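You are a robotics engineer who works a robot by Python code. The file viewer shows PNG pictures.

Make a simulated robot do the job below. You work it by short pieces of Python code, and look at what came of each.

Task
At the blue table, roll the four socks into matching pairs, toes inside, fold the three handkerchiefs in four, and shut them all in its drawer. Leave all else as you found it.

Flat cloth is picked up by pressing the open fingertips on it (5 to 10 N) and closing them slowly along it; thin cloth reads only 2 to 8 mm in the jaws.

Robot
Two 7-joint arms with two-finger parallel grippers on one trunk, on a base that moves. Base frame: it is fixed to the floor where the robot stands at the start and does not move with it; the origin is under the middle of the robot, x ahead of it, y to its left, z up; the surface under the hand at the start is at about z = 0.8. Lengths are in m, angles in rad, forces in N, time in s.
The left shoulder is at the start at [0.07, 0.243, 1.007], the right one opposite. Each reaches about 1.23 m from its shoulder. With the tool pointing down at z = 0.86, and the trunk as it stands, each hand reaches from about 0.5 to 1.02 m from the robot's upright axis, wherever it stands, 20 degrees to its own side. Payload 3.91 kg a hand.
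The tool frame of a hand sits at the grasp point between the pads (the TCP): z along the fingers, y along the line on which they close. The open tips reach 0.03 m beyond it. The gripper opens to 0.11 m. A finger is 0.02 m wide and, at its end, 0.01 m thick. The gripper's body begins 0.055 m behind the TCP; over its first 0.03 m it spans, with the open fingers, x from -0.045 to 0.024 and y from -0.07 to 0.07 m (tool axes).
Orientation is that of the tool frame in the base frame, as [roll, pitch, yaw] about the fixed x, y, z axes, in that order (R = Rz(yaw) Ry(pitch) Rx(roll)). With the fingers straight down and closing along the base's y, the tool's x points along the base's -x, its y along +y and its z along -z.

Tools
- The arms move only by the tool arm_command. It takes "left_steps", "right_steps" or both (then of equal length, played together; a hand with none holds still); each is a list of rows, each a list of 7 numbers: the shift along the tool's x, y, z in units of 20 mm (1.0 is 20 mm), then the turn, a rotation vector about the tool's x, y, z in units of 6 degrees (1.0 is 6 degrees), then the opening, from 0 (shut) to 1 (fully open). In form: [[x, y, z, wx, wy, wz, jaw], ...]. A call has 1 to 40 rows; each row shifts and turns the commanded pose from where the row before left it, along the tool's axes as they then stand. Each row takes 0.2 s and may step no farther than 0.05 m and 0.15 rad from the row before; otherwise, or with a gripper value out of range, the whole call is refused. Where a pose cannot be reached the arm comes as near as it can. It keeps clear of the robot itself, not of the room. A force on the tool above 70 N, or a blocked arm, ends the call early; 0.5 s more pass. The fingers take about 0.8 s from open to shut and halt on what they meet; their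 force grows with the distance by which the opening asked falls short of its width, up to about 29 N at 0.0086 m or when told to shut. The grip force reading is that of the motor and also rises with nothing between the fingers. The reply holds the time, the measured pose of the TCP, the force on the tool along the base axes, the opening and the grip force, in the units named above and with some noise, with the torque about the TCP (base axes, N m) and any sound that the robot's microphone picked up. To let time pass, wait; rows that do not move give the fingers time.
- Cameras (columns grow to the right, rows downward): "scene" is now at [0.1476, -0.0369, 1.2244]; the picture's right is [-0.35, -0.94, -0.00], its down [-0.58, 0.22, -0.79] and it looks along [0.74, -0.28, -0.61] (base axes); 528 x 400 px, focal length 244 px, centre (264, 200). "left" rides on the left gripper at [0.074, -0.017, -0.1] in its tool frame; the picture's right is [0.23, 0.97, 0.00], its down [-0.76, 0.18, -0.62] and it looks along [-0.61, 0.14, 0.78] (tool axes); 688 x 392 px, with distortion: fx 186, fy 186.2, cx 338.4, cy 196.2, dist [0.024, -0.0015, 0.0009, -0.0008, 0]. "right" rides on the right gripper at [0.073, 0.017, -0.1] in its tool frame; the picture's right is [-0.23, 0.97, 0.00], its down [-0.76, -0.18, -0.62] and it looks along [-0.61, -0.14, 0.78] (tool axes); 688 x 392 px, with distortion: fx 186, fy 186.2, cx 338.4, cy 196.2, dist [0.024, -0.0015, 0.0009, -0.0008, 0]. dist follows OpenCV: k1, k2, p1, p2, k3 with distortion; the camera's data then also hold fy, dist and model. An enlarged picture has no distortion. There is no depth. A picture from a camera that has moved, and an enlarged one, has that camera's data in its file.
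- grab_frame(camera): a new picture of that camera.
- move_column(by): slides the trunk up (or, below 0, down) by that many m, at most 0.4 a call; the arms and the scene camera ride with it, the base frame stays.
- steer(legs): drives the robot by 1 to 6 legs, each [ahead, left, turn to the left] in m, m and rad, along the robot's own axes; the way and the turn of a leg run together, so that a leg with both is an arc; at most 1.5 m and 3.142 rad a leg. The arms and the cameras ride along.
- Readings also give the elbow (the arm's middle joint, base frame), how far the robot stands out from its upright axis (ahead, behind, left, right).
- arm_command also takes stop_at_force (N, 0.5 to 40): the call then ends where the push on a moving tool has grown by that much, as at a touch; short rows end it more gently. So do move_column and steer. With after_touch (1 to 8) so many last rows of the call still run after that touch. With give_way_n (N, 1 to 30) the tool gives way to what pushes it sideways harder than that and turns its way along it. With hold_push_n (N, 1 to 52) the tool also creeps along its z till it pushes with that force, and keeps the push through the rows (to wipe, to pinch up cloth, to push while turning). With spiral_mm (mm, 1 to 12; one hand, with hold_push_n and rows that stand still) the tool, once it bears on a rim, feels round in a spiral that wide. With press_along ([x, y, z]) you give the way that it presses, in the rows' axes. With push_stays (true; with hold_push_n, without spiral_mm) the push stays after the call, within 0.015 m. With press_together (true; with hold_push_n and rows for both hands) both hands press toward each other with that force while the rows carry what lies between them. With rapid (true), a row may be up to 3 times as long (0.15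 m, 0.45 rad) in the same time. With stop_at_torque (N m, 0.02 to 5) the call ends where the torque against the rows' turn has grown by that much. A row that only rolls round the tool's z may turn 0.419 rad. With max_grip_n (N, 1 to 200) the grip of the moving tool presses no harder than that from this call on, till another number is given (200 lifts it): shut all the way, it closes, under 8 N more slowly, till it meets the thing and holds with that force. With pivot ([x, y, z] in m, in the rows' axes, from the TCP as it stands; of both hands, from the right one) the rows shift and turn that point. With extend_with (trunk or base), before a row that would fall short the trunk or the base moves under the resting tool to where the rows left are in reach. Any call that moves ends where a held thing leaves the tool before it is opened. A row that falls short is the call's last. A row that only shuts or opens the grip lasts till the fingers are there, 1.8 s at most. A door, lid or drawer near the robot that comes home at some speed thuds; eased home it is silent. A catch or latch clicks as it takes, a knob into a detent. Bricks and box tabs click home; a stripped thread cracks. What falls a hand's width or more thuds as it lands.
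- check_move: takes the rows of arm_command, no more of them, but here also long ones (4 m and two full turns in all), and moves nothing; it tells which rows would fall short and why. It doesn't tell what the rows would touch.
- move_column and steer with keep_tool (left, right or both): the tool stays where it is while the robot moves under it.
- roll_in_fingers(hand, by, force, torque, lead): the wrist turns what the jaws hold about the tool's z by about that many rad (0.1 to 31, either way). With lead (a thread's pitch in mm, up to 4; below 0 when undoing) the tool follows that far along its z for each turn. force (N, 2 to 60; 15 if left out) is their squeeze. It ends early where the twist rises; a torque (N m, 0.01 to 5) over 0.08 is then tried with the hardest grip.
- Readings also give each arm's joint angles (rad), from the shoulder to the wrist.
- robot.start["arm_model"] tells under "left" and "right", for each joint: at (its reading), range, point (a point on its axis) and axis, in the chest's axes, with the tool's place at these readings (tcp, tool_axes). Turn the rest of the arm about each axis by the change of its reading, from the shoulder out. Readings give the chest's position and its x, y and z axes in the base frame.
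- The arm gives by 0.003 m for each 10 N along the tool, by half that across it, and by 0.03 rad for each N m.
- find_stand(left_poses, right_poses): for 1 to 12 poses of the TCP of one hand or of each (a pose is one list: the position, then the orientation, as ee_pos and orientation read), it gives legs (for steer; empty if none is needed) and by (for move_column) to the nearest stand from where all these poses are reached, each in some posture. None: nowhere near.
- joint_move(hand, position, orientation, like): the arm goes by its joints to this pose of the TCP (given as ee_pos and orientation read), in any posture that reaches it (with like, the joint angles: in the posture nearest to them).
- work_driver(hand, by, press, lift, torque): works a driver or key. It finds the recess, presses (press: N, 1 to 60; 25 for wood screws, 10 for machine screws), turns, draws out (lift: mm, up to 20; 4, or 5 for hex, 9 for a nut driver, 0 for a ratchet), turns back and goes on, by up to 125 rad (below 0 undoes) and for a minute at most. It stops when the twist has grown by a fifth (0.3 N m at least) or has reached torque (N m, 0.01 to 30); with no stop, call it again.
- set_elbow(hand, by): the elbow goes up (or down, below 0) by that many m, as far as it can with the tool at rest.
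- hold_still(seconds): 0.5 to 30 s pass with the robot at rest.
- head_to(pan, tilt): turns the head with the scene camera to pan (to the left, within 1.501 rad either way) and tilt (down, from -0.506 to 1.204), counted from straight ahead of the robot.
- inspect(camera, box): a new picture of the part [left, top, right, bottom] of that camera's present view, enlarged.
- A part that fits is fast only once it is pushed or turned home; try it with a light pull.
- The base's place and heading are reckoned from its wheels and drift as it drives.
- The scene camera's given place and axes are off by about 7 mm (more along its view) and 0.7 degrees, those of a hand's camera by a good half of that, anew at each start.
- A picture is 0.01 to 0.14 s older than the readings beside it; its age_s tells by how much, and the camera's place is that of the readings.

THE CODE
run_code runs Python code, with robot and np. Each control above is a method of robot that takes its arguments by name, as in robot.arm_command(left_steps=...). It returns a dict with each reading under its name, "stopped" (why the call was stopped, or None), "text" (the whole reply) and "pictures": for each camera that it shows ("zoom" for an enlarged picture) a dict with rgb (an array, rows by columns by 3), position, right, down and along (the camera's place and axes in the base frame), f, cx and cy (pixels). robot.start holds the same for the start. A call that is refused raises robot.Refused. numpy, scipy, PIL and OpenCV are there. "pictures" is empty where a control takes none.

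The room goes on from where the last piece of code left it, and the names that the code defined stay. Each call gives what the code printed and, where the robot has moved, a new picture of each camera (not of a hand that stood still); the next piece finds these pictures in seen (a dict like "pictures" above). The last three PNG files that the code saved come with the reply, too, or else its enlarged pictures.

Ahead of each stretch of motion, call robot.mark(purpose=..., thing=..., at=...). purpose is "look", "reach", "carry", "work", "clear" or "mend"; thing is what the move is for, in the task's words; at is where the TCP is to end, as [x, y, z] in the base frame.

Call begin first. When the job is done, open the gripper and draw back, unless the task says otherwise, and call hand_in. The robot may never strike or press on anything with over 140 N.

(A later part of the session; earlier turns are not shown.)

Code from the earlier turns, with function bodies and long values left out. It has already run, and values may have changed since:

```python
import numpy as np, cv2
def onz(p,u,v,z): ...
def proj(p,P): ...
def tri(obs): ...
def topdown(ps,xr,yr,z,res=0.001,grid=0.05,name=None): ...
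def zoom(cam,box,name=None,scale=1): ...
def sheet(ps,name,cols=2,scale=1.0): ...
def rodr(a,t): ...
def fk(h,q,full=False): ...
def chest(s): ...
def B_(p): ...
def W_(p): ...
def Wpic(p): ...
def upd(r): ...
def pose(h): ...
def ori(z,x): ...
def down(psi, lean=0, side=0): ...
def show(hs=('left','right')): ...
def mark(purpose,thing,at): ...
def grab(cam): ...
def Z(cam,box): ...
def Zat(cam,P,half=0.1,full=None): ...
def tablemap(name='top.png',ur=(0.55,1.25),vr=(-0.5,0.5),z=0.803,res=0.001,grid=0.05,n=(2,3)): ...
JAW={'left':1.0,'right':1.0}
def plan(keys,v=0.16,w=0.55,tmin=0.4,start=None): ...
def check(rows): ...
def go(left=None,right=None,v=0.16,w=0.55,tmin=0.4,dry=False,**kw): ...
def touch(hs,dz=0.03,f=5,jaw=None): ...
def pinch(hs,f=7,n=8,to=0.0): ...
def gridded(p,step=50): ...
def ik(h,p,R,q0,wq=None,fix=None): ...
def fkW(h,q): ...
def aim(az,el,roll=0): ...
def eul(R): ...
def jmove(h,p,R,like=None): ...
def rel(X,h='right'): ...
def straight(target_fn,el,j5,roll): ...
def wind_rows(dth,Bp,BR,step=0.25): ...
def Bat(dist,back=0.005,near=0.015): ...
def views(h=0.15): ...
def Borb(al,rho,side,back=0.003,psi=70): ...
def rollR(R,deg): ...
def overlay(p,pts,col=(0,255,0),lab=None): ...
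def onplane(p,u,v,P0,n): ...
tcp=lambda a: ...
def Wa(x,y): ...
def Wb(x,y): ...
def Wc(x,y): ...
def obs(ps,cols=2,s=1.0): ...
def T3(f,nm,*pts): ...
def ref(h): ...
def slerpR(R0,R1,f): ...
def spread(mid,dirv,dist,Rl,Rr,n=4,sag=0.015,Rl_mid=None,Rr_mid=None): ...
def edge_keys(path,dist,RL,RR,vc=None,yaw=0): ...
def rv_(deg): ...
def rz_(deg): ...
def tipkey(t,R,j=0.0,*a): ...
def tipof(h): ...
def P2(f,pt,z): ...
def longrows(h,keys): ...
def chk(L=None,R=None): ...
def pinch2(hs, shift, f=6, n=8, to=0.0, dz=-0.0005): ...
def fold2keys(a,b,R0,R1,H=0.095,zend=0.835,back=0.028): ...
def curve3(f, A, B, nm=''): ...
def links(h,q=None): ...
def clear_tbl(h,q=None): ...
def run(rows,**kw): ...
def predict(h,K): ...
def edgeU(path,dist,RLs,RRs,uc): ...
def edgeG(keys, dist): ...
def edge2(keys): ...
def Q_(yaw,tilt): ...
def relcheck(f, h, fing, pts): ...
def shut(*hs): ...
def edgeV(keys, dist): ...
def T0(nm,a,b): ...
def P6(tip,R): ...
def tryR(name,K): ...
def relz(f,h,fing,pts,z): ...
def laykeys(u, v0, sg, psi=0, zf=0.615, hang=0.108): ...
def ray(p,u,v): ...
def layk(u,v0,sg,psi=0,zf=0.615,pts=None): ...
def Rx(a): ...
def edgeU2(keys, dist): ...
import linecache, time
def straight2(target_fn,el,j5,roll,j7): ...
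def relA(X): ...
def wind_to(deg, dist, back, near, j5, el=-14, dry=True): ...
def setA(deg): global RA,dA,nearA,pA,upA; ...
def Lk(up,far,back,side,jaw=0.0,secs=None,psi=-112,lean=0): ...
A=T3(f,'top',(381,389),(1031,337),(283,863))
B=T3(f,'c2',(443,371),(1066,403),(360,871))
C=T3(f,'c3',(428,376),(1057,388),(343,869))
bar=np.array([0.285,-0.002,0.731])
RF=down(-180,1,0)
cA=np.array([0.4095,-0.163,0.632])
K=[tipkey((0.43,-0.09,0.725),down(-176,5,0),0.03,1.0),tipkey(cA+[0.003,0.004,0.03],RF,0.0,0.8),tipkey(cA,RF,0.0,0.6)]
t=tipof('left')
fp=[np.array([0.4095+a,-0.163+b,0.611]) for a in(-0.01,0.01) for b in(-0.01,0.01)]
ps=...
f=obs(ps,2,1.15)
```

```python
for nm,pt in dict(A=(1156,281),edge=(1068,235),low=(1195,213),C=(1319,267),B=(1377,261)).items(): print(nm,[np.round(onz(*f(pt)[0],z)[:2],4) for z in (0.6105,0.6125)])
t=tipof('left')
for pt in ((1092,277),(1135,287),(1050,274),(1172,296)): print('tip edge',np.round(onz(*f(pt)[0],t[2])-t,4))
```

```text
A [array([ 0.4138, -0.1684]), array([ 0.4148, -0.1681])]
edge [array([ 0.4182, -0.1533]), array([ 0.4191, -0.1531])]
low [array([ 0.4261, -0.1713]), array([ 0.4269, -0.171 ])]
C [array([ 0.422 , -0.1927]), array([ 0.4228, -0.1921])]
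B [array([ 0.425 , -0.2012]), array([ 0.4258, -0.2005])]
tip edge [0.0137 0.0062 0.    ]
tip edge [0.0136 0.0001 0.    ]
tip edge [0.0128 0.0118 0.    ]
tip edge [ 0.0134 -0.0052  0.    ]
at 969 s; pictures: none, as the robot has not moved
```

```python
t=tipof('left')
c=t+np.array([0.002,-0.005,-0.015])
mark('work','square the top corner of the pink handkerchief',c+[-0.002,-0.03,0.024])
go(left=[tipkey(c,RF,0.0,0.5)])
touch(['left'],0.012,2.5); print(tipof('left'))
p,R=pose('left')
d=R.T@np.array([-0.002,-0.031,0])/0.02/8
rows=[[0,0,0,0,0,0,0.0]]*2+[[*map(float,d),0,0,0,0.0]]*8+[[0,0,0,0,0,0,0.0]]
run({'left':rows},hold_push_n=2.5); show(['left'])
ps=[Zat('left',[0.44,-0.17,0.612],0.08),Zat('right',[0.46,-0.15,0.62],0.11)]
sheet(ps,'s.png',2,1.15); f=obs(ps,2,1.15)
```

```text
["left joints allow a turn about the tool's z of: [2.094, -5.411]", 'stops so far: 1']
["left joints allow a turn about the tool's z of: [2.094, -5.411]", 'stops so far: 1', "stopped in row 3 (left hand): the force on the tool changed by as much as was asked; the commanded pose now lies on the row's line, as far along as the tool got"]
[ 0.41119278 -0.16804881  0.61210295]
["left joints allow a turn about the tool's z of: [2.094, -5.061]", 'stops so far: 1']
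left p [ 0.4094 -0.1991  0.6421] z [-0.01  0.   -1.  ] x [ 1.    0.   -0.01] w 0.0 gf 22.6 F [0.2 0.1 1.6] q [ 1.06  0.13 -1.94  1.82  0.96 -1.32 -1.27] elb [0.52 0.27 0.98]
t 973.5 stopped None
at 973 s; pictures: scene, left, s.png
```

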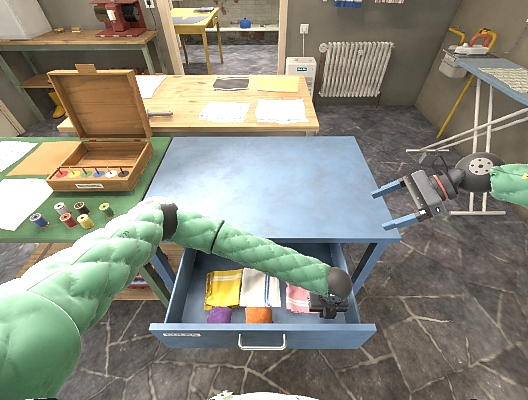

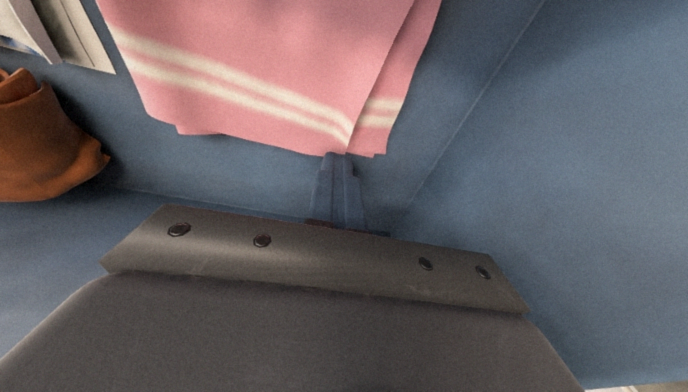

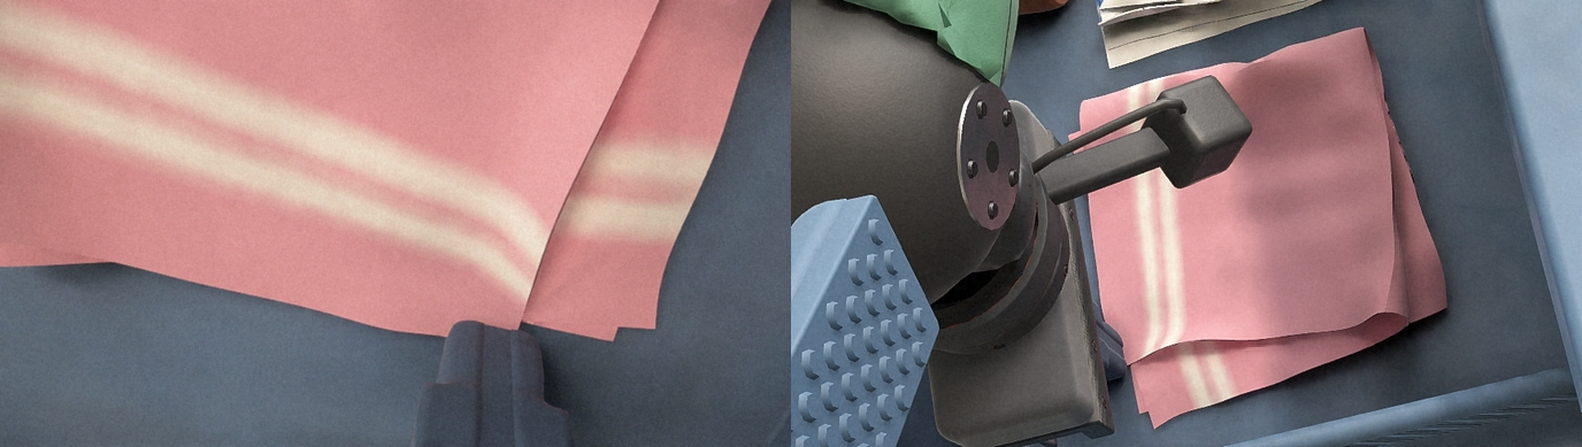

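```python
ps=[Z('left',[300,95,410,180]),Zat('right',[0.43,-0.21,0.612],0.05)]
sheet(ps,'s.png',2,1.15); f=obs(ps,2,1.15)
```

```text
at 973 s; pictures: s.png
```

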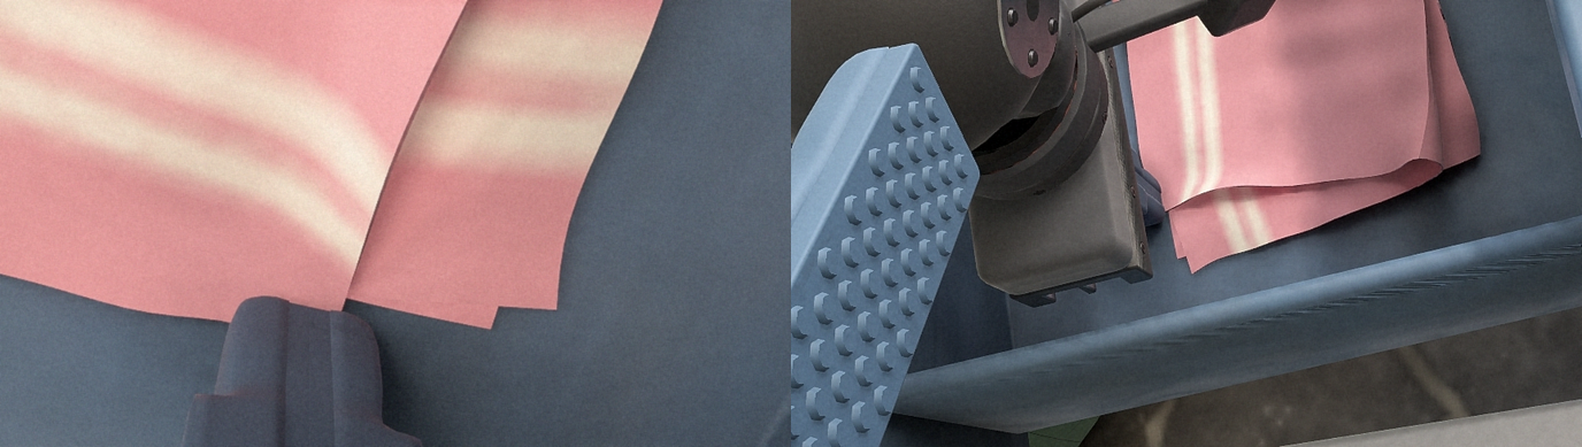

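```python
for nm,pt in dict(edgeTopAtLow=(346,297),C=(492,330),Cb=(497,307),B=(557,310),Bup=(570,215),Bup2=(660,2),topEdgeUp=(465,2),nearEdge=(228,322),nearEdge2=(0,274),fing1=(288,303),fing2=(345,312),fing0=(245,297)).items(): print(nm,np.round(onz(*f(pt)[0],0.6115)[:2],4))
print(tipof('left'))
```

```text
edgeTopAtLow [ 0.4249 -0.2009]
C [ 0.4248 -0.223 ]
Cb [ 0.4284 -0.2224]
B [ 0.4299 -0.231 ]
Bup [ 0.4435 -0.2273]
Bup2 [ 0.47   -0.2276]
topEdgeUp [ 0.4648 -0.2051]
nearEdge [ 0.4172 -0.1852]
nearEdge2 [ 0.4171 -0.1526]
fing1 [ 0.4221 -0.193 ]
fing2 [ 0.4226 -0.2013]
fing0 [ 0.4216 -0.1868]
[ 0.40898514 -0.19907809  0.61210295]
at 973 s; pictures: none, as the robot has not moved
```

```python
ps=[Z('scene',[285,265,373,332]),Zat('right',[0.41,-0.23,0.70],0.09)]
pl,Rl=pose('left')
pts=[pl+Rl@np.array([x,y,-0.055]) for x in(-0.02,0.02) for y in(0.05,0.06,0.07)]+[np.array([u,-0.273,0.735]) for u in(0.36,0.40,0.44,0.48)]
sheet([overlay(p,pts) for p in ps],'s.png',2,1.2); f=obs(ps,2,1.2)
```

```text
at 973 s; pictures: s.png
```

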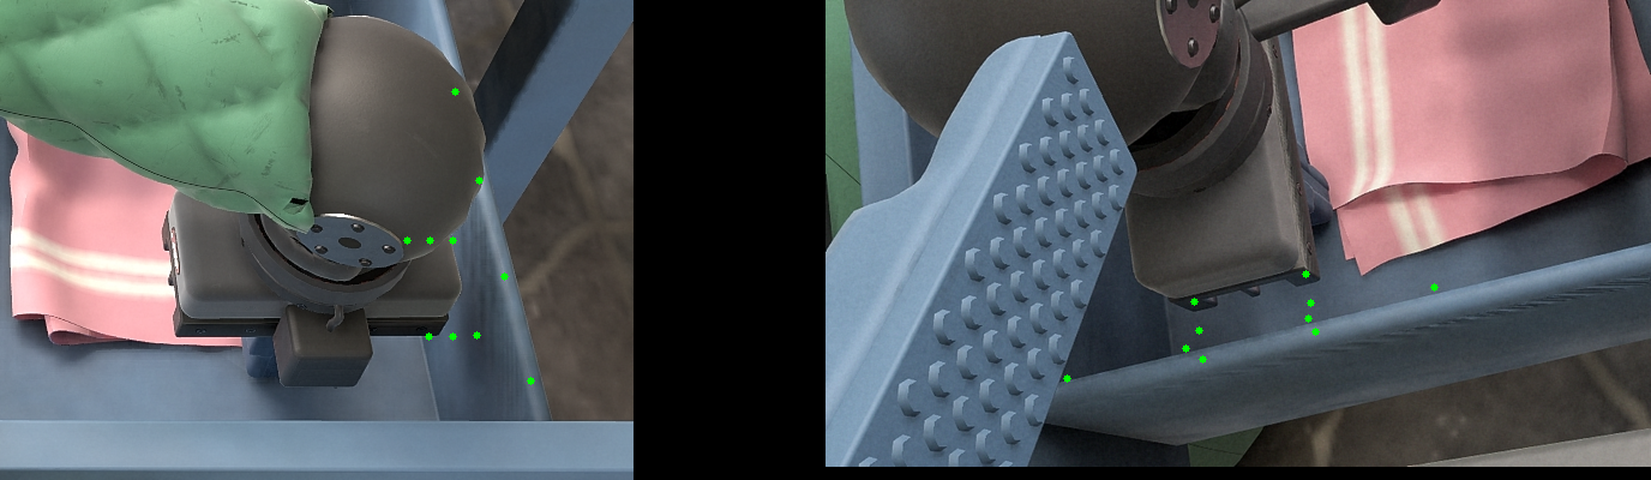

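```python
t=tipof('left')
RG=down(-160,1,-5); print(np.round(RG,2))
cG=np.array([0.4132,-0.2166,0.619])
mark('work','square the corners of the pink handkerchief',cG+[0,0,0.024])
K=[tipkey(t+[0,0,0.012],RF,0.0,0.4),tipkey(cG+[0,0.004,0.009],down(-165,1,-5),0.02,0.8),tipkey(cG,RG,0.02,0.5)]
go(left=K); show(['left'])
ps=[Z('left',[300,95,410,180])]
touch(['left'],0.012,3.5); print(tipof('left')); show(['left'])
ps+=[Z('left',[300,95,410,180]),Zat('right',[0.45,-0.18,0.612],0.09)]
sheet(ps,'s.png',2,1.15); f=obs(ps,2,1.15)
```

```text
[[ 0.94  0.34  0.01]
 [ 0.34 -0.94 -0.09]
 [-0.02  0.09 -1.  ]]
["left joints allow a turn about the tool's z of: [2.618, -4.538]", 'stops so far: 1']
left p [ 0.4133 -0.2139  0.6476] z [ 0.02 -0.09 -1.  ] x [ 0.94  0.34 -0.01] w 0.0187 gf 0.0 F [-0.1 -0.4  0.1] q [ 0.99  0.16 -1.86  1.83  0.86 -1.32 -0.96] elb [0.5  0.29 0.95]
t 975.6 stopped None
["left joints allow a turn about the tool's z of: [2.618, -4.363]", 'stops so far: 1', "stopped in row 3 (left hand): the force on the tool changed by as much as was asked; the commanded pose now lies on the row's line, as far along as the tool got"]
[ 0.41330917 -0.21685087  0.61331275]
left p [ 0.4128 -0.2143  0.6432] z [ 0.02 -0.09 -1.  ] x [ 0.94  0.34 -0.01] w 0.0187 gf 0.0 F [-0.5 -0.8  1.8] q [ 0.98  0.16 -1.86  1.82  0.86 -1.32 -0.96] elb [0.5  0.29 0.94]
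t 976.8 stopped stopped in row 3 (left hand): the force on the tool changed by as much as was asked; the commanded pose now lies on the row's line, as far along as the tool got
at 977 s; pictures: scene, left, s.png
```

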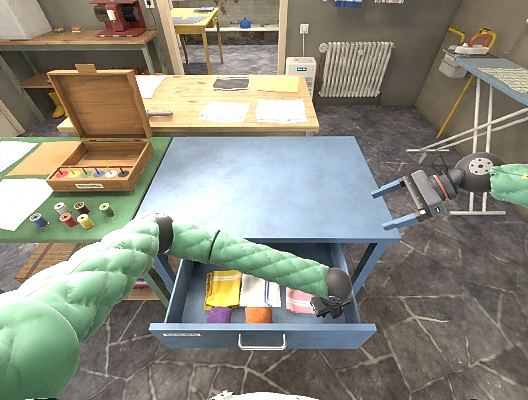

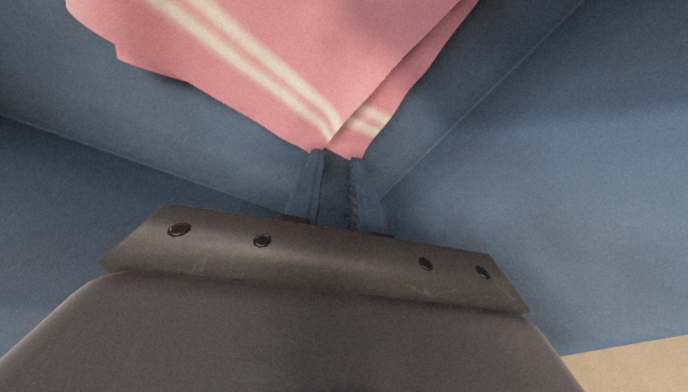

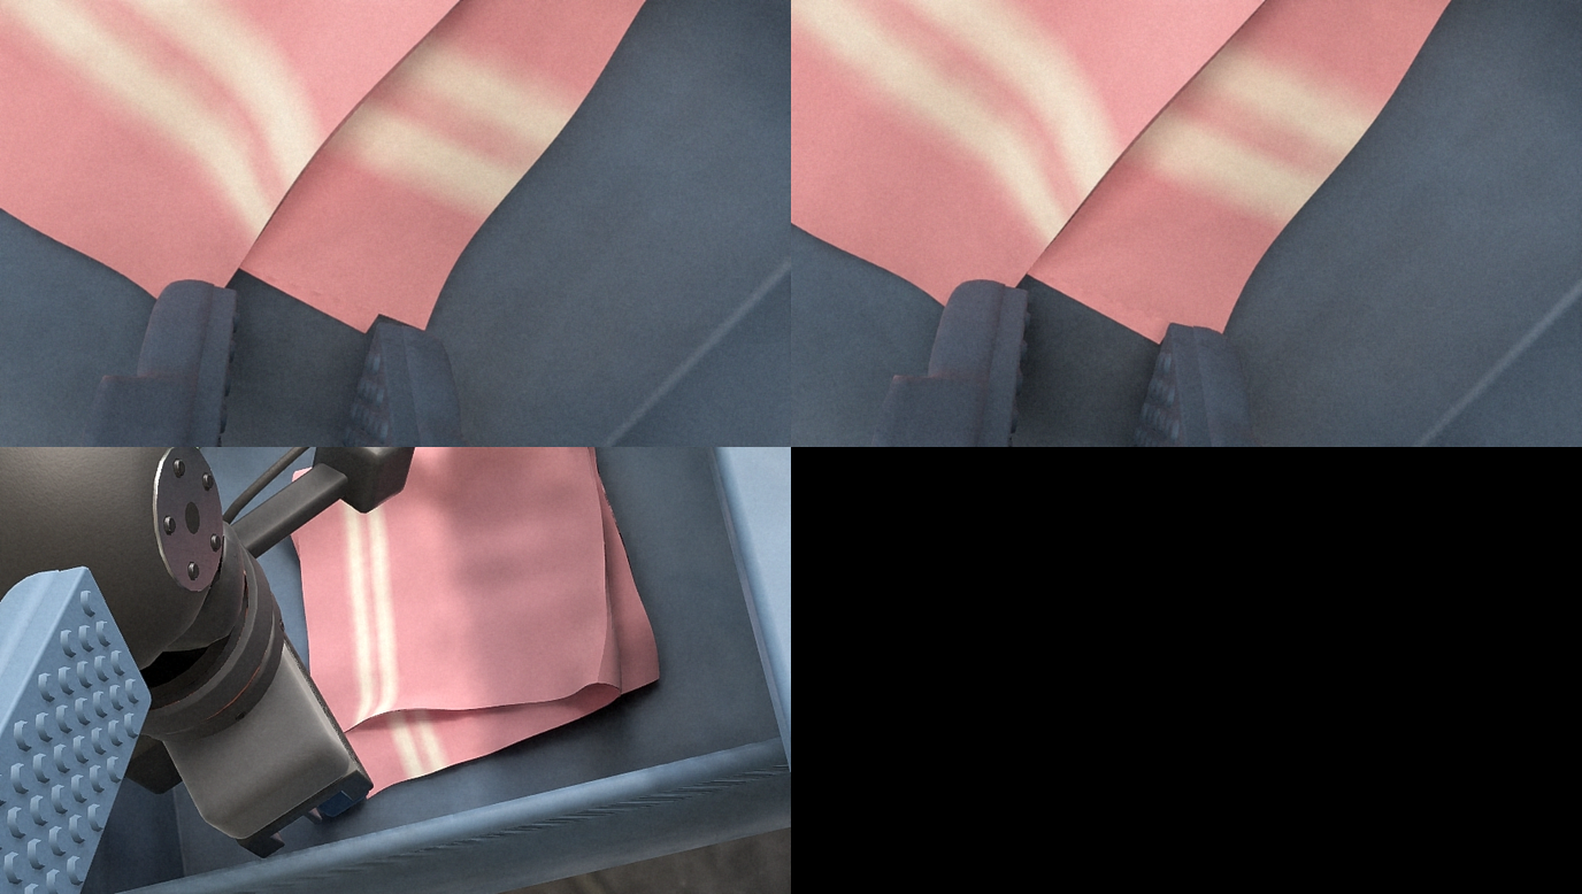

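```python
j=JAW['left']; n=6; to=0.003/0.11
rows=[[0,0,0,1.0/6,0,0,float(j)]]*2
for x in np.linspace(j,to,n+1)[1:]: rows.append([0,-0.008/0.02/n,0,0,0,0,float(x)])
rows+=[[0,0,0,0,0,0,float(to)]]*2
run({'left':rows},hold_push_n=4); show(['left'])
ps=[Z('left',[280,75,430,190]),Zat('right',[0.46,-0.16,0.612],0.11)]
sheet(ps,'s.png',2,1.15); f=obs(ps,2,1.15)
```

```text
["left joints allow a turn about the tool's z of: [2.443, -4.538]", 'stops so far: 1']
left p [ 0.4108 -0.2067  0.6421] z [ 0.   -0.06 -1.  ] x [ 0.94  0.34 -0.02] w 0.0022 gf 0.3 F [-0.3 -0.2  4.4] q [ 0.98  0.16 -1.86  1.83  0.88 -1.34 -0.96] elb [0.5  0.29 0.95]
t 979.5 stopped None
at 980 s; pictures: scene, left, s.png
```

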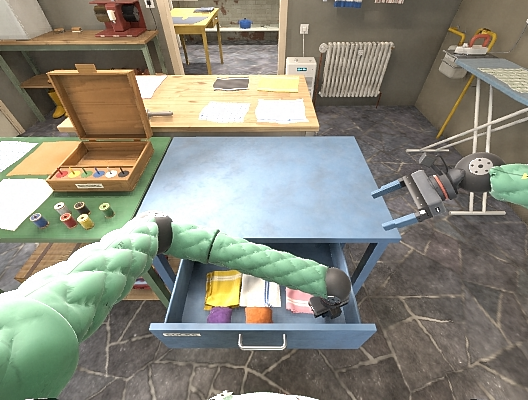

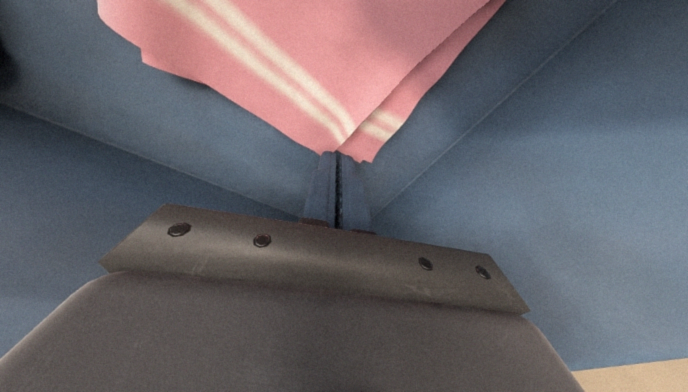

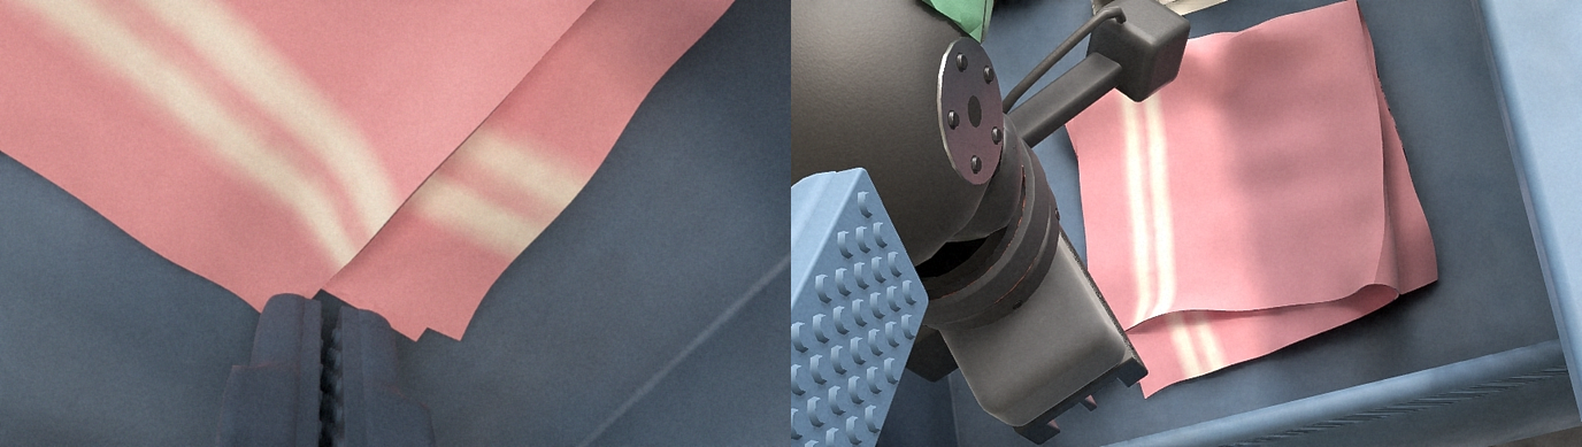

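```python
t=tipof('left')
al=33; RG=down(-180+al,1,-3); op=0.026
corner=np.array([0.4190,-0.2036,0.0])
cG=corner-0.010*RG[:,0]+(op/2)*RG[:,1]; cG[2]=0.619; print(cG)
print('body',[np.round(cG+RG@np.array([x,y,-0.085]),3) for x,y in((-0.024,0.055),(0.024,0.055),(-0.024,-0.055),(-0.045,-0.02))])
K=[tipkey(t+[0,0,0.012],down(-160,1,-3),0.003,0.4),tipkey(cG+[0,0.002,0.008],RG,op+0.001,0.9),tipkey(cG,RG,op+0.001,0.4)]
go(left=K)
touch(['left'],0.012,3.5); print(tipof('left')); show(['left'])
ps=[Z('left',[280,75,430,190]),Zat('right',[0.46,-0.16,0.612],0.11)]
sheet(ps,'s.png',2,1.15); f=obs(ps,2,1.15)
```

```text
[ 0.41769513 -0.21992687  0.619     ]
body [array([ 0.426, -0.274,  0.707]), array([ 0.467, -0.248,  0.706]), array([ 0.366, -0.182,  0.701]), array([ 0.368, -0.223,  0.704])]
["left joints allow a turn about the tool's z of: [2.793, -4.189]", 'stops so far: 1']
["left joints allow a turn about the tool's z of: [2.793, -4.189]", 'stops so far: 1', "stopped in row 2 (left hand): the force on the tool changed by as much as was asked; the commanded pose now lies on the row's line, as far along as the tool got"]
[ 0.41748589 -0.21961731  0.61775634]
left p [ 0.4171 -0.2178  0.6477] z [ 0.01 -0.06 -1.  ] x [ 0.84  0.54 -0.02] w 0.027 gf 0.1 F [ 0.3  2.  -0.6] q [ 0.95  0.15 -1.81  1.81  0.85 -1.38 -0.78] elb [0.49 0.28 0.93]
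t 982.6 stopped stopped in row 2 (left hand): the force on the tool changed by as much as was asked; the commanded pose now lies on the row's line, as far along as the tool got
at 983 s; pictures: scene, left, s.png
```

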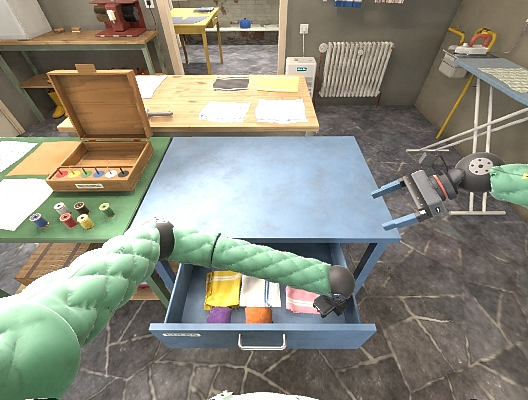

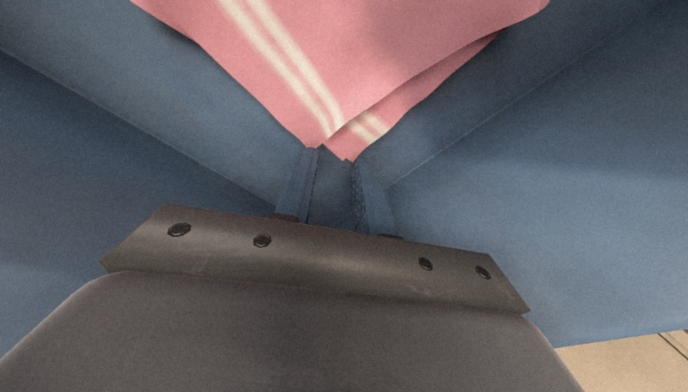

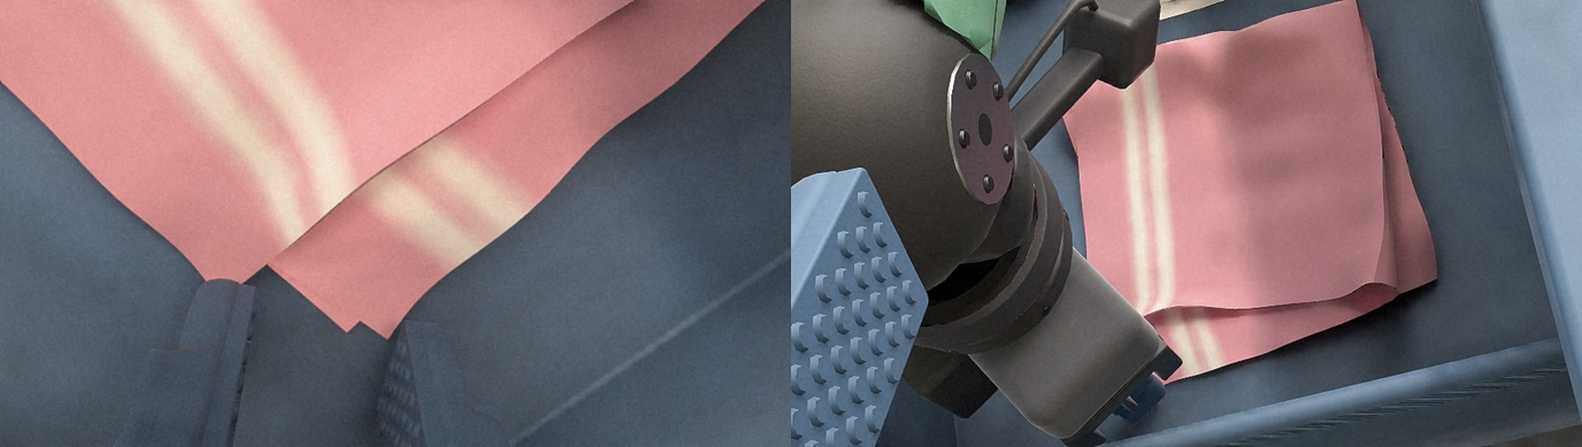

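```python
pl,Rl=pose('left'); t=tipof('left')
for nm,pt in dict(B=(388,339),notch=(360,321),C=(347,332),low=(268,264),topR=(243,284),topL=(205,280),rightEdge=(450,272)).items():
    X=onz(*f(pt)[0],0.6115); print(nm,np.round(X[:2],4),np.round(Rl.T@(X-t),4))
for nm,pt in dict(Lin=(255,288),Lout=(205,282),Rin=(405,321),Rout=(440,324)).items():
    X=onz(*f(pt)[0],t[2]); print(nm,np.round(Rl.T@(X-t),4))
```

```text
B [ 0.4282 -0.2272] [0.0051 0.0117 0.0068]
notch [ 0.427  -0.2198] [0.008  0.0049 0.0064]
C [ 0.4233 -0.2197] [0.005  0.0029 0.0063]
low [ 0.4229 -0.1979] [ 0.0164 -0.0157  0.005 ]
topR [ 0.4164 -0.1972] [ 0.0113 -0.0198  0.0049]
topL [ 0.4119 -0.1913] [ 0.0106 -0.0272  0.0045]
rightEdge [ 0.4468 -0.2247] [0.0221 0.0197 0.0069]
Lin [ 0.0139 -0.0174 -0.0013]
Lout [ 0.0132 -0.0267 -0.0018]
Rin [0.0129 0.0126 0.0005]
Rout [0.0137 0.0196 0.0008]
at 983 s; pictures: none, as the robot has not moved
```

```python
RG2=down(-180+al,1,-4)
c=t-0.0045*Rl[:,1]+0.001*Rl[:,0]; c[2]=0.619
go(left=[tipkey(c,RG2,0.019,0.7)]); show(['left'])
touch(['left'],0.012,3.5); print(tipof('left')); show(['left'])
ps=[Z('left',[280,75,430,190])]
j=JAW['left']; n=6; to=0.003/0.11
rows=[[0,0,0,0,0,0,float(j)]]*2
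for x in np.linspace(j,to,n+1)[1:]: rows.append([0,-0.008/0.02/n,0,-2.0/6/n,0,0,float(x)])
rows+=[[0,0,0,0,0,0,float(to)]]*2
if tipof('left')[2]<0.6155:
    run({'left':rows},hold_push_n=4); show(['left'])
ps+=[Z('left',[280,75,430,190]),Zat('right',[0.46,-0.16,0.612],0.11)]
sheet(ps,'s.png',2,1.15); f=obs(ps,2,1.15)
```

```text
["left joints allow a turn about the tool's z of: [2.793, -4.189]", 'stops so far: 1']
left p [ 0.4157 -0.2141  0.6485] z [ 0.02 -0.06 -1.  ] x [ 0.83  0.55 -0.01] w 0.019 gf 0.1 F [ 0.1 -0.7 -0.2] q [ 0.95  0.16 -1.81  1.82  0.84 -1.39 -0.76] elb [0.49 0.29 0.93]
t 983.8 stopped None
["left joints allow a turn about the tool's z of: [2.793, -4.189]", 'stops so far: 1', "stopped in row 3 (left hand): the force on the tool changed by as much as was asked; the commanded pose now lies on the row's line, as far along as the tool got"]
[ 0.41571355 -0.21583447  0.61255268]
left p [ 0.4151 -0.2142  0.6425] z [ 0.02 -0.06 -1.  ] x [ 0.84  0.55 -0.01] w 0.019 gf 0.1 F [-0.3 -0.7  1.8] q [ 0.94  0.16 -1.81  1.81  0.84 -1.38 -0.76] elb [0.48 0.29 0.93]
t 985.0 stopped stopped in row 3 (left hand): the force on the tool changed by as much as was asked; the commanded pose now lies on the row's line, as far along as the tool got
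["left joints allow a turn about the tool's z of: [2.793, -4.189]", 'stops so far: 1']
left p [ 0.4116 -0.2082  0.6422] z [ 0.04 -0.09 -1.  ] x [ 0.83  0.55 -0.01] w 0.0042 gf 0.1 F [ 0.7 -1.5  3.9] q [ 0.94  0.18 -1.82  1.84  0.79 -1.36 -0.74] elb [0.48 0.3  0.93]
t 987.4 stopped None
at 987 s; pictures: scene, left, s.png
```

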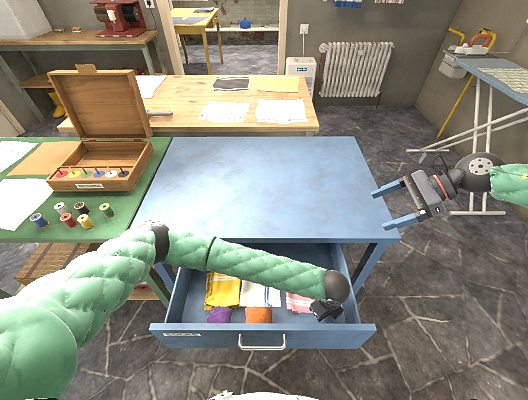

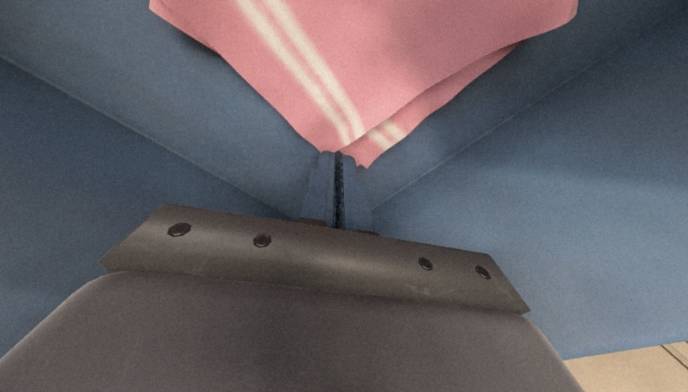

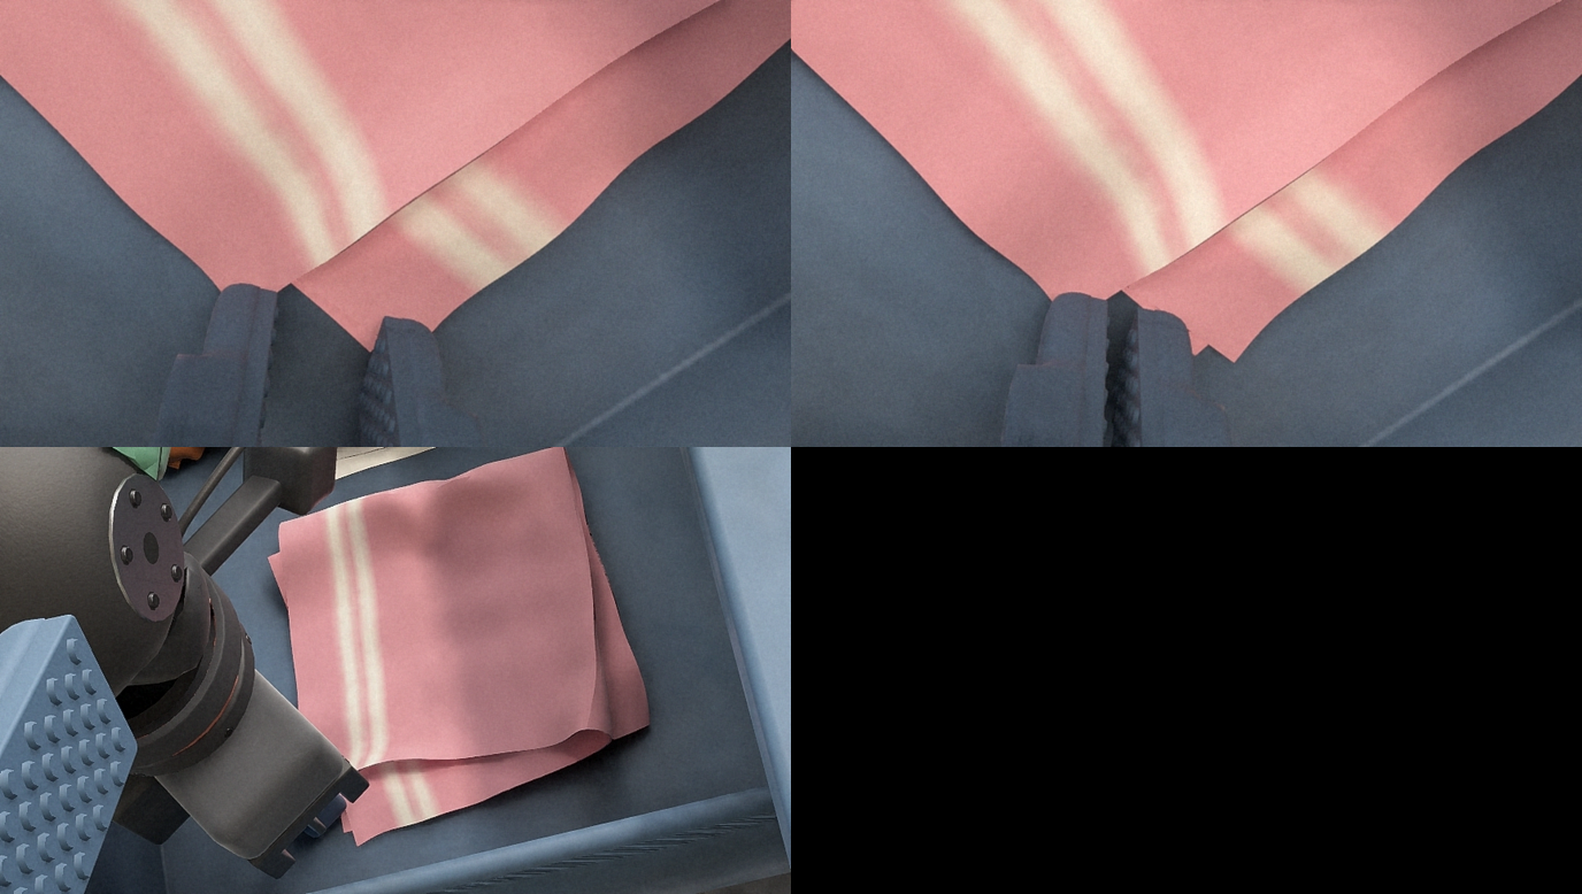

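```python
t=tipof('left')
RG3=down(-180+al,6,-0.7)
c=np.array([0.4160,-0.2152,0.6175])
print('body',[np.round(c+RG3@np.array([x,y,-0.085]),3) for x,y in((-0.024,0.055),(0.024,0.055))])
assert min((c+RG3@np.array([x,0.055,-0.085]))[1] for x in(-0.024,0.024))>-0.2705
go(left=[tipkey(t+[0,0,0.006],down(-180+al,2,-5),0.004,0.3),tipkey(c,RG3,0.0185,0.8)])
touch(['left'],0.008,3.5); print(tipof('left'))
j=JAW['left']; n=6; to=0.003/0.11
rows=[[0,0,0,0,0,0,float(j)]]*2
for x in np.linspace(j,to,n+1)[1:]: rows.append([0,-0.0078/0.02/n,0,0,0,0,float(x)])
rows+=[[0,0,0,0,0,0,float(to)]]*2
ps=[Z('left',[280,75,430,190])]
run({'left':rows},hold_push_n=5); show(['left'])
ps+=[Z('left',[280,75,430,190]),Zat('right',[0.46,-0.16,0.612],0.11)]
sheet(ps,'s.png',2,1.15); f=obs(ps,2,1.15)
```

```text
body [array([ 0.433, -0.269,  0.705]), array([ 0.473, -0.243,  0.7  ])]
["left joints allow a turn about the tool's z of: [2.443, -4.538]", 'stops so far: 1']
["left joints allow a turn about the tool's z of: [2.443, -4.538]", 'stops so far: 1', "stopped in row 2 (left hand): the force on the tool changed by as much as was asked; the commanded pose now lies on the row's line, as far along as the tool got"]
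[ 0.41551074 -0.21495062  0.61287114]
["left joints allow a turn about the tool's z of: [2.618, -4.538]", 'stops so far: 1']
left p [ 0.4144 -0.2067  0.6423] z [-0.08 -0.07 -0.99] x [ 0.84  0.54 -0.1 ] w 0.0026 gf 0.4 F [-0.4 -0.3  6.8] q [ 0.93  0.18 -1.78  1.8   0.94 -1.35 -0.83] elb [0.48 0.3  0.93]
t 992.0 stopped None
at 992 s; pictures: scene, left, s.png
```

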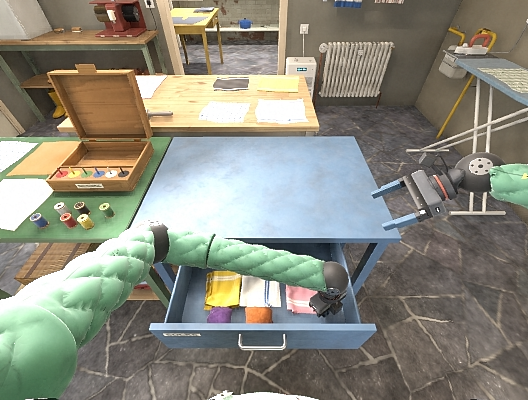

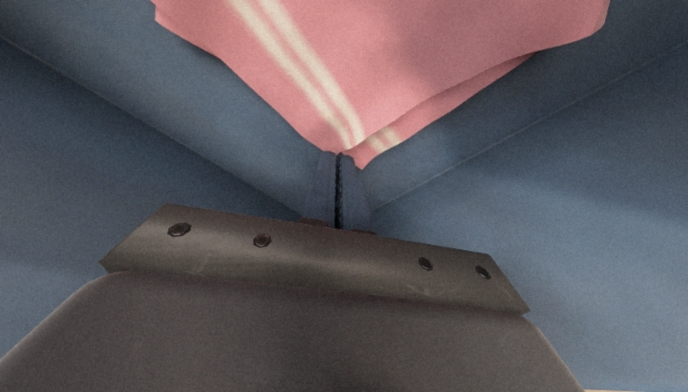

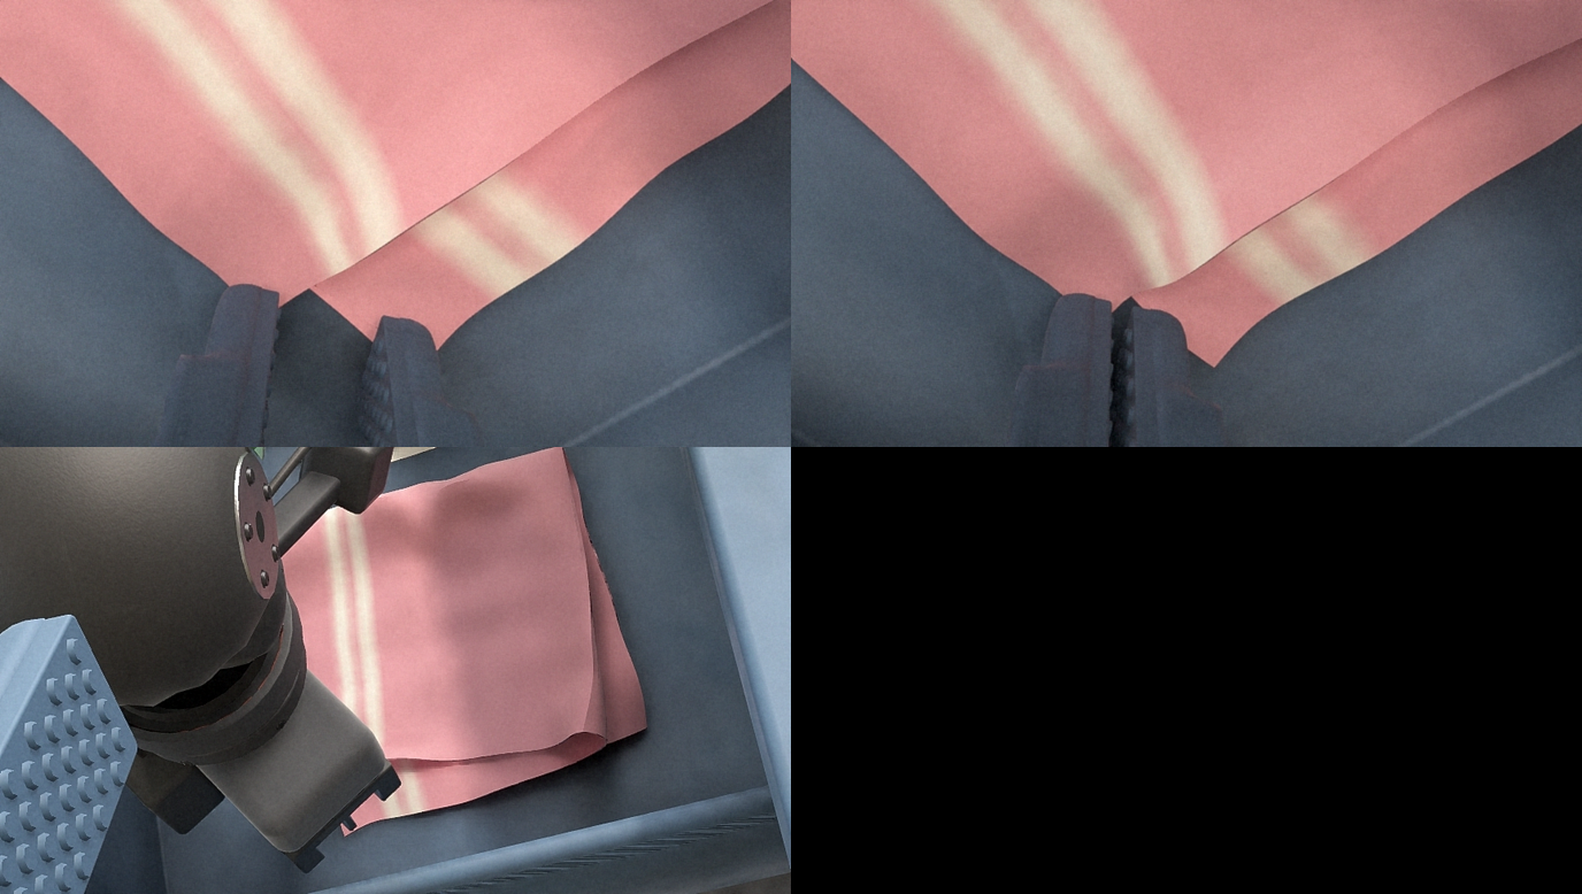

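```python
t=tipof('left')
mark('clear','pink handkerchief',(0.43,-0.09,0.80))
K=[tipkey(t+[0,0,0.008],RG3,0.006,0.5),tipkey(t+[0.008,0.025,0.06],down(-145,6,-2),0.02,0.6),tipkey((0.42,-0.10,0.775),down(-128,4,-6),0.028,1.0)]
predict('left',K)
go(left=K); show(['left'])
ps=[Zat('scene',[0.49,-0.16,0.62],0.11),Zat('right',[0.49,-0.16,0.62],0.12),Zat('left',[0.47,-0.17,0.62],0.1)]
sheet(ps,'s.png',2,1.15); f=obs(ps,2,1.15)
```

```text
left [ 0.94  0.18 -1.78  1.81  0.95 -1.36 -0.83] [0.48 0.3  0.93] (0.129, 0.157)
left [ 0.98  0.25 -1.74  1.93  0.97 -1.4  -0.77] [0.49 0.33 0.95] (0.144, 0.175)
left [ 1.01  0.42 -1.64  2.21  0.92 -1.53 -0.44] [0.48 0.42 0.98] (0.177, 0.209)
["left joints allow a turn about the tool's z of: [3.316, -4.014]", 'stops so far: 1']
left p [ 0.4183 -0.0952  0.8026] z [ 0.04 -0.13 -0.99] x [ 0.61  0.79 -0.08] w 0.0291 gf 0.1 F [-0.1 -0.3 -0.6] q [ 1.01  0.43 -1.64  2.21  0.91 -1.52 -0.44] elb [0.48 0.43 0.98]
t 994.9 stopped None
at 995 s; pictures: scene, left, s.png
```

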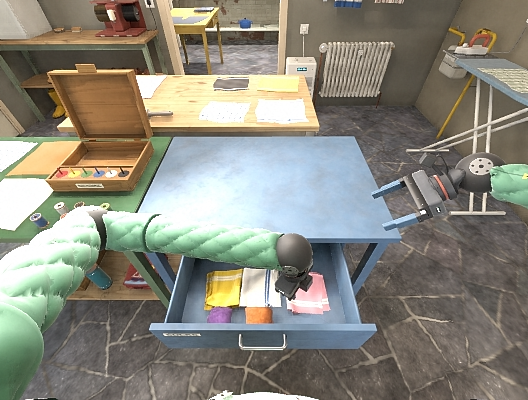

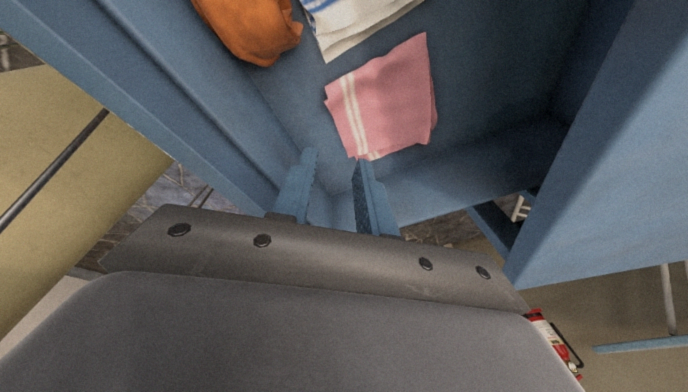

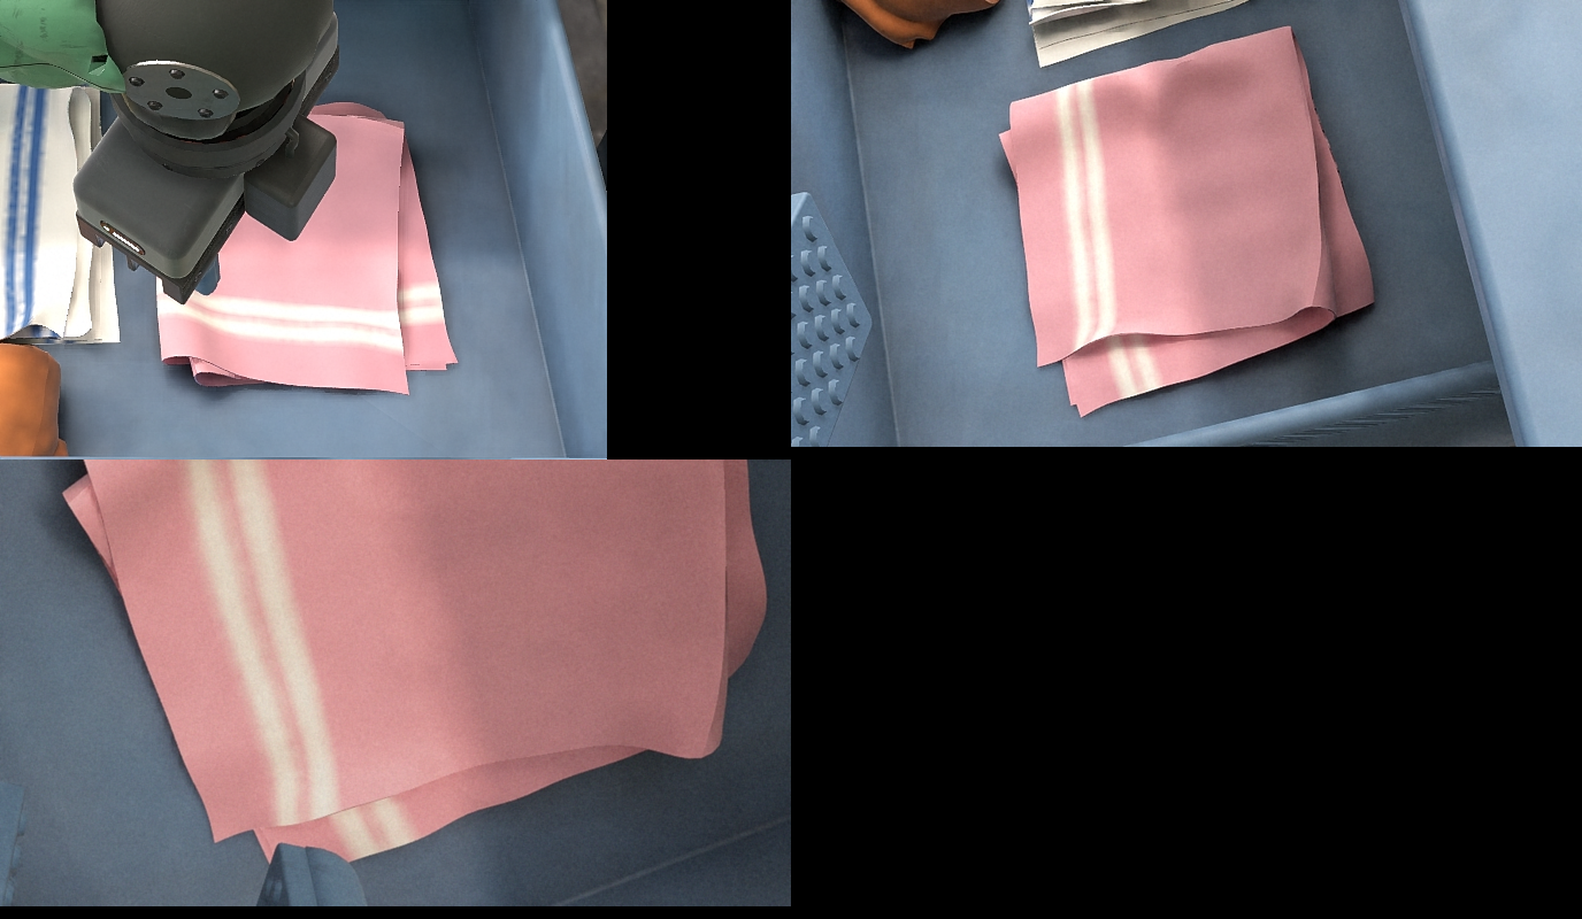

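```python
A=T3(f,'top',(409,394),(1037,367),(216,842)); B=T3(f,'c2',(457,363),(1081,417)); print(np.linalg.norm((A-B)[:2]))
ps=[Zat('scene',bar,0.09),Zat('right',bar,0.09)]
sheet(ps,'s.png',2,1.15); f=obs(ps,2,1.15)
RHL=lambda s:down(-90,0,-s)
bar=np.array([0.288,-0.003,0.731])
KH=[(np.array([0.36,-0.04,0.825]),down(-105,0,-13),0.028,0.7),(np.array([0.299,-0.003,0.789]),down(-92,0,-17),0.028,0.9),
    tipkey(bar-0.014*RHL(28)[:,2],RHL(28),0.028,0.7),tipkey(bar+0.012*RHL(38)[:,2],RHL(38),0.028,0.7)]
end=tipkey(np.array([0.571,-0.006,0.731])+0.014*RHL(46)[:,2],RHL(46),0.028)
predict('left',KH+[end]); print(go(left=KH+[end],dry=True)['text'])
print(np.round(end[0],4))
```

```text
top [ 0.4113 -0.2022  0.6093] [2.3 0.4 2.2]
c2 [ 0.4266 -0.2294  0.6113] [0.1 0.1]
0.031250873497997794
left [ 0.91  0.48 -1.64  2.41  0.65 -1.77  0.02] [0.44 0.45 0.94] (0.167, 0.201)
left [ 0.77  0.52 -1.74  2.48  0.4  -1.86  0.25] [0.39 0.47 0.9 ] (0.188, 0.218)
left [ 0.74  0.47 -1.9   2.48  0.09 -1.96  0.33] [0.38 0.45 0.88] (0.195, 0.218)
left [ 0.75  0.45 -2.01  2.41 -0.12 -1.97  0.36] [0.39 0.44 0.88] (0.19, 0.213)
left [ 1.01  0.54 -1.82  2.12  0.06 -1.55  0.22] [0.46 0.48 0.99] (0.18, 0.185)
24 rows; every row is in reach
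every row is in reach
[ 0.5595 -0.006   0.7421]
at 995 s; pictures: scene, s.png
```

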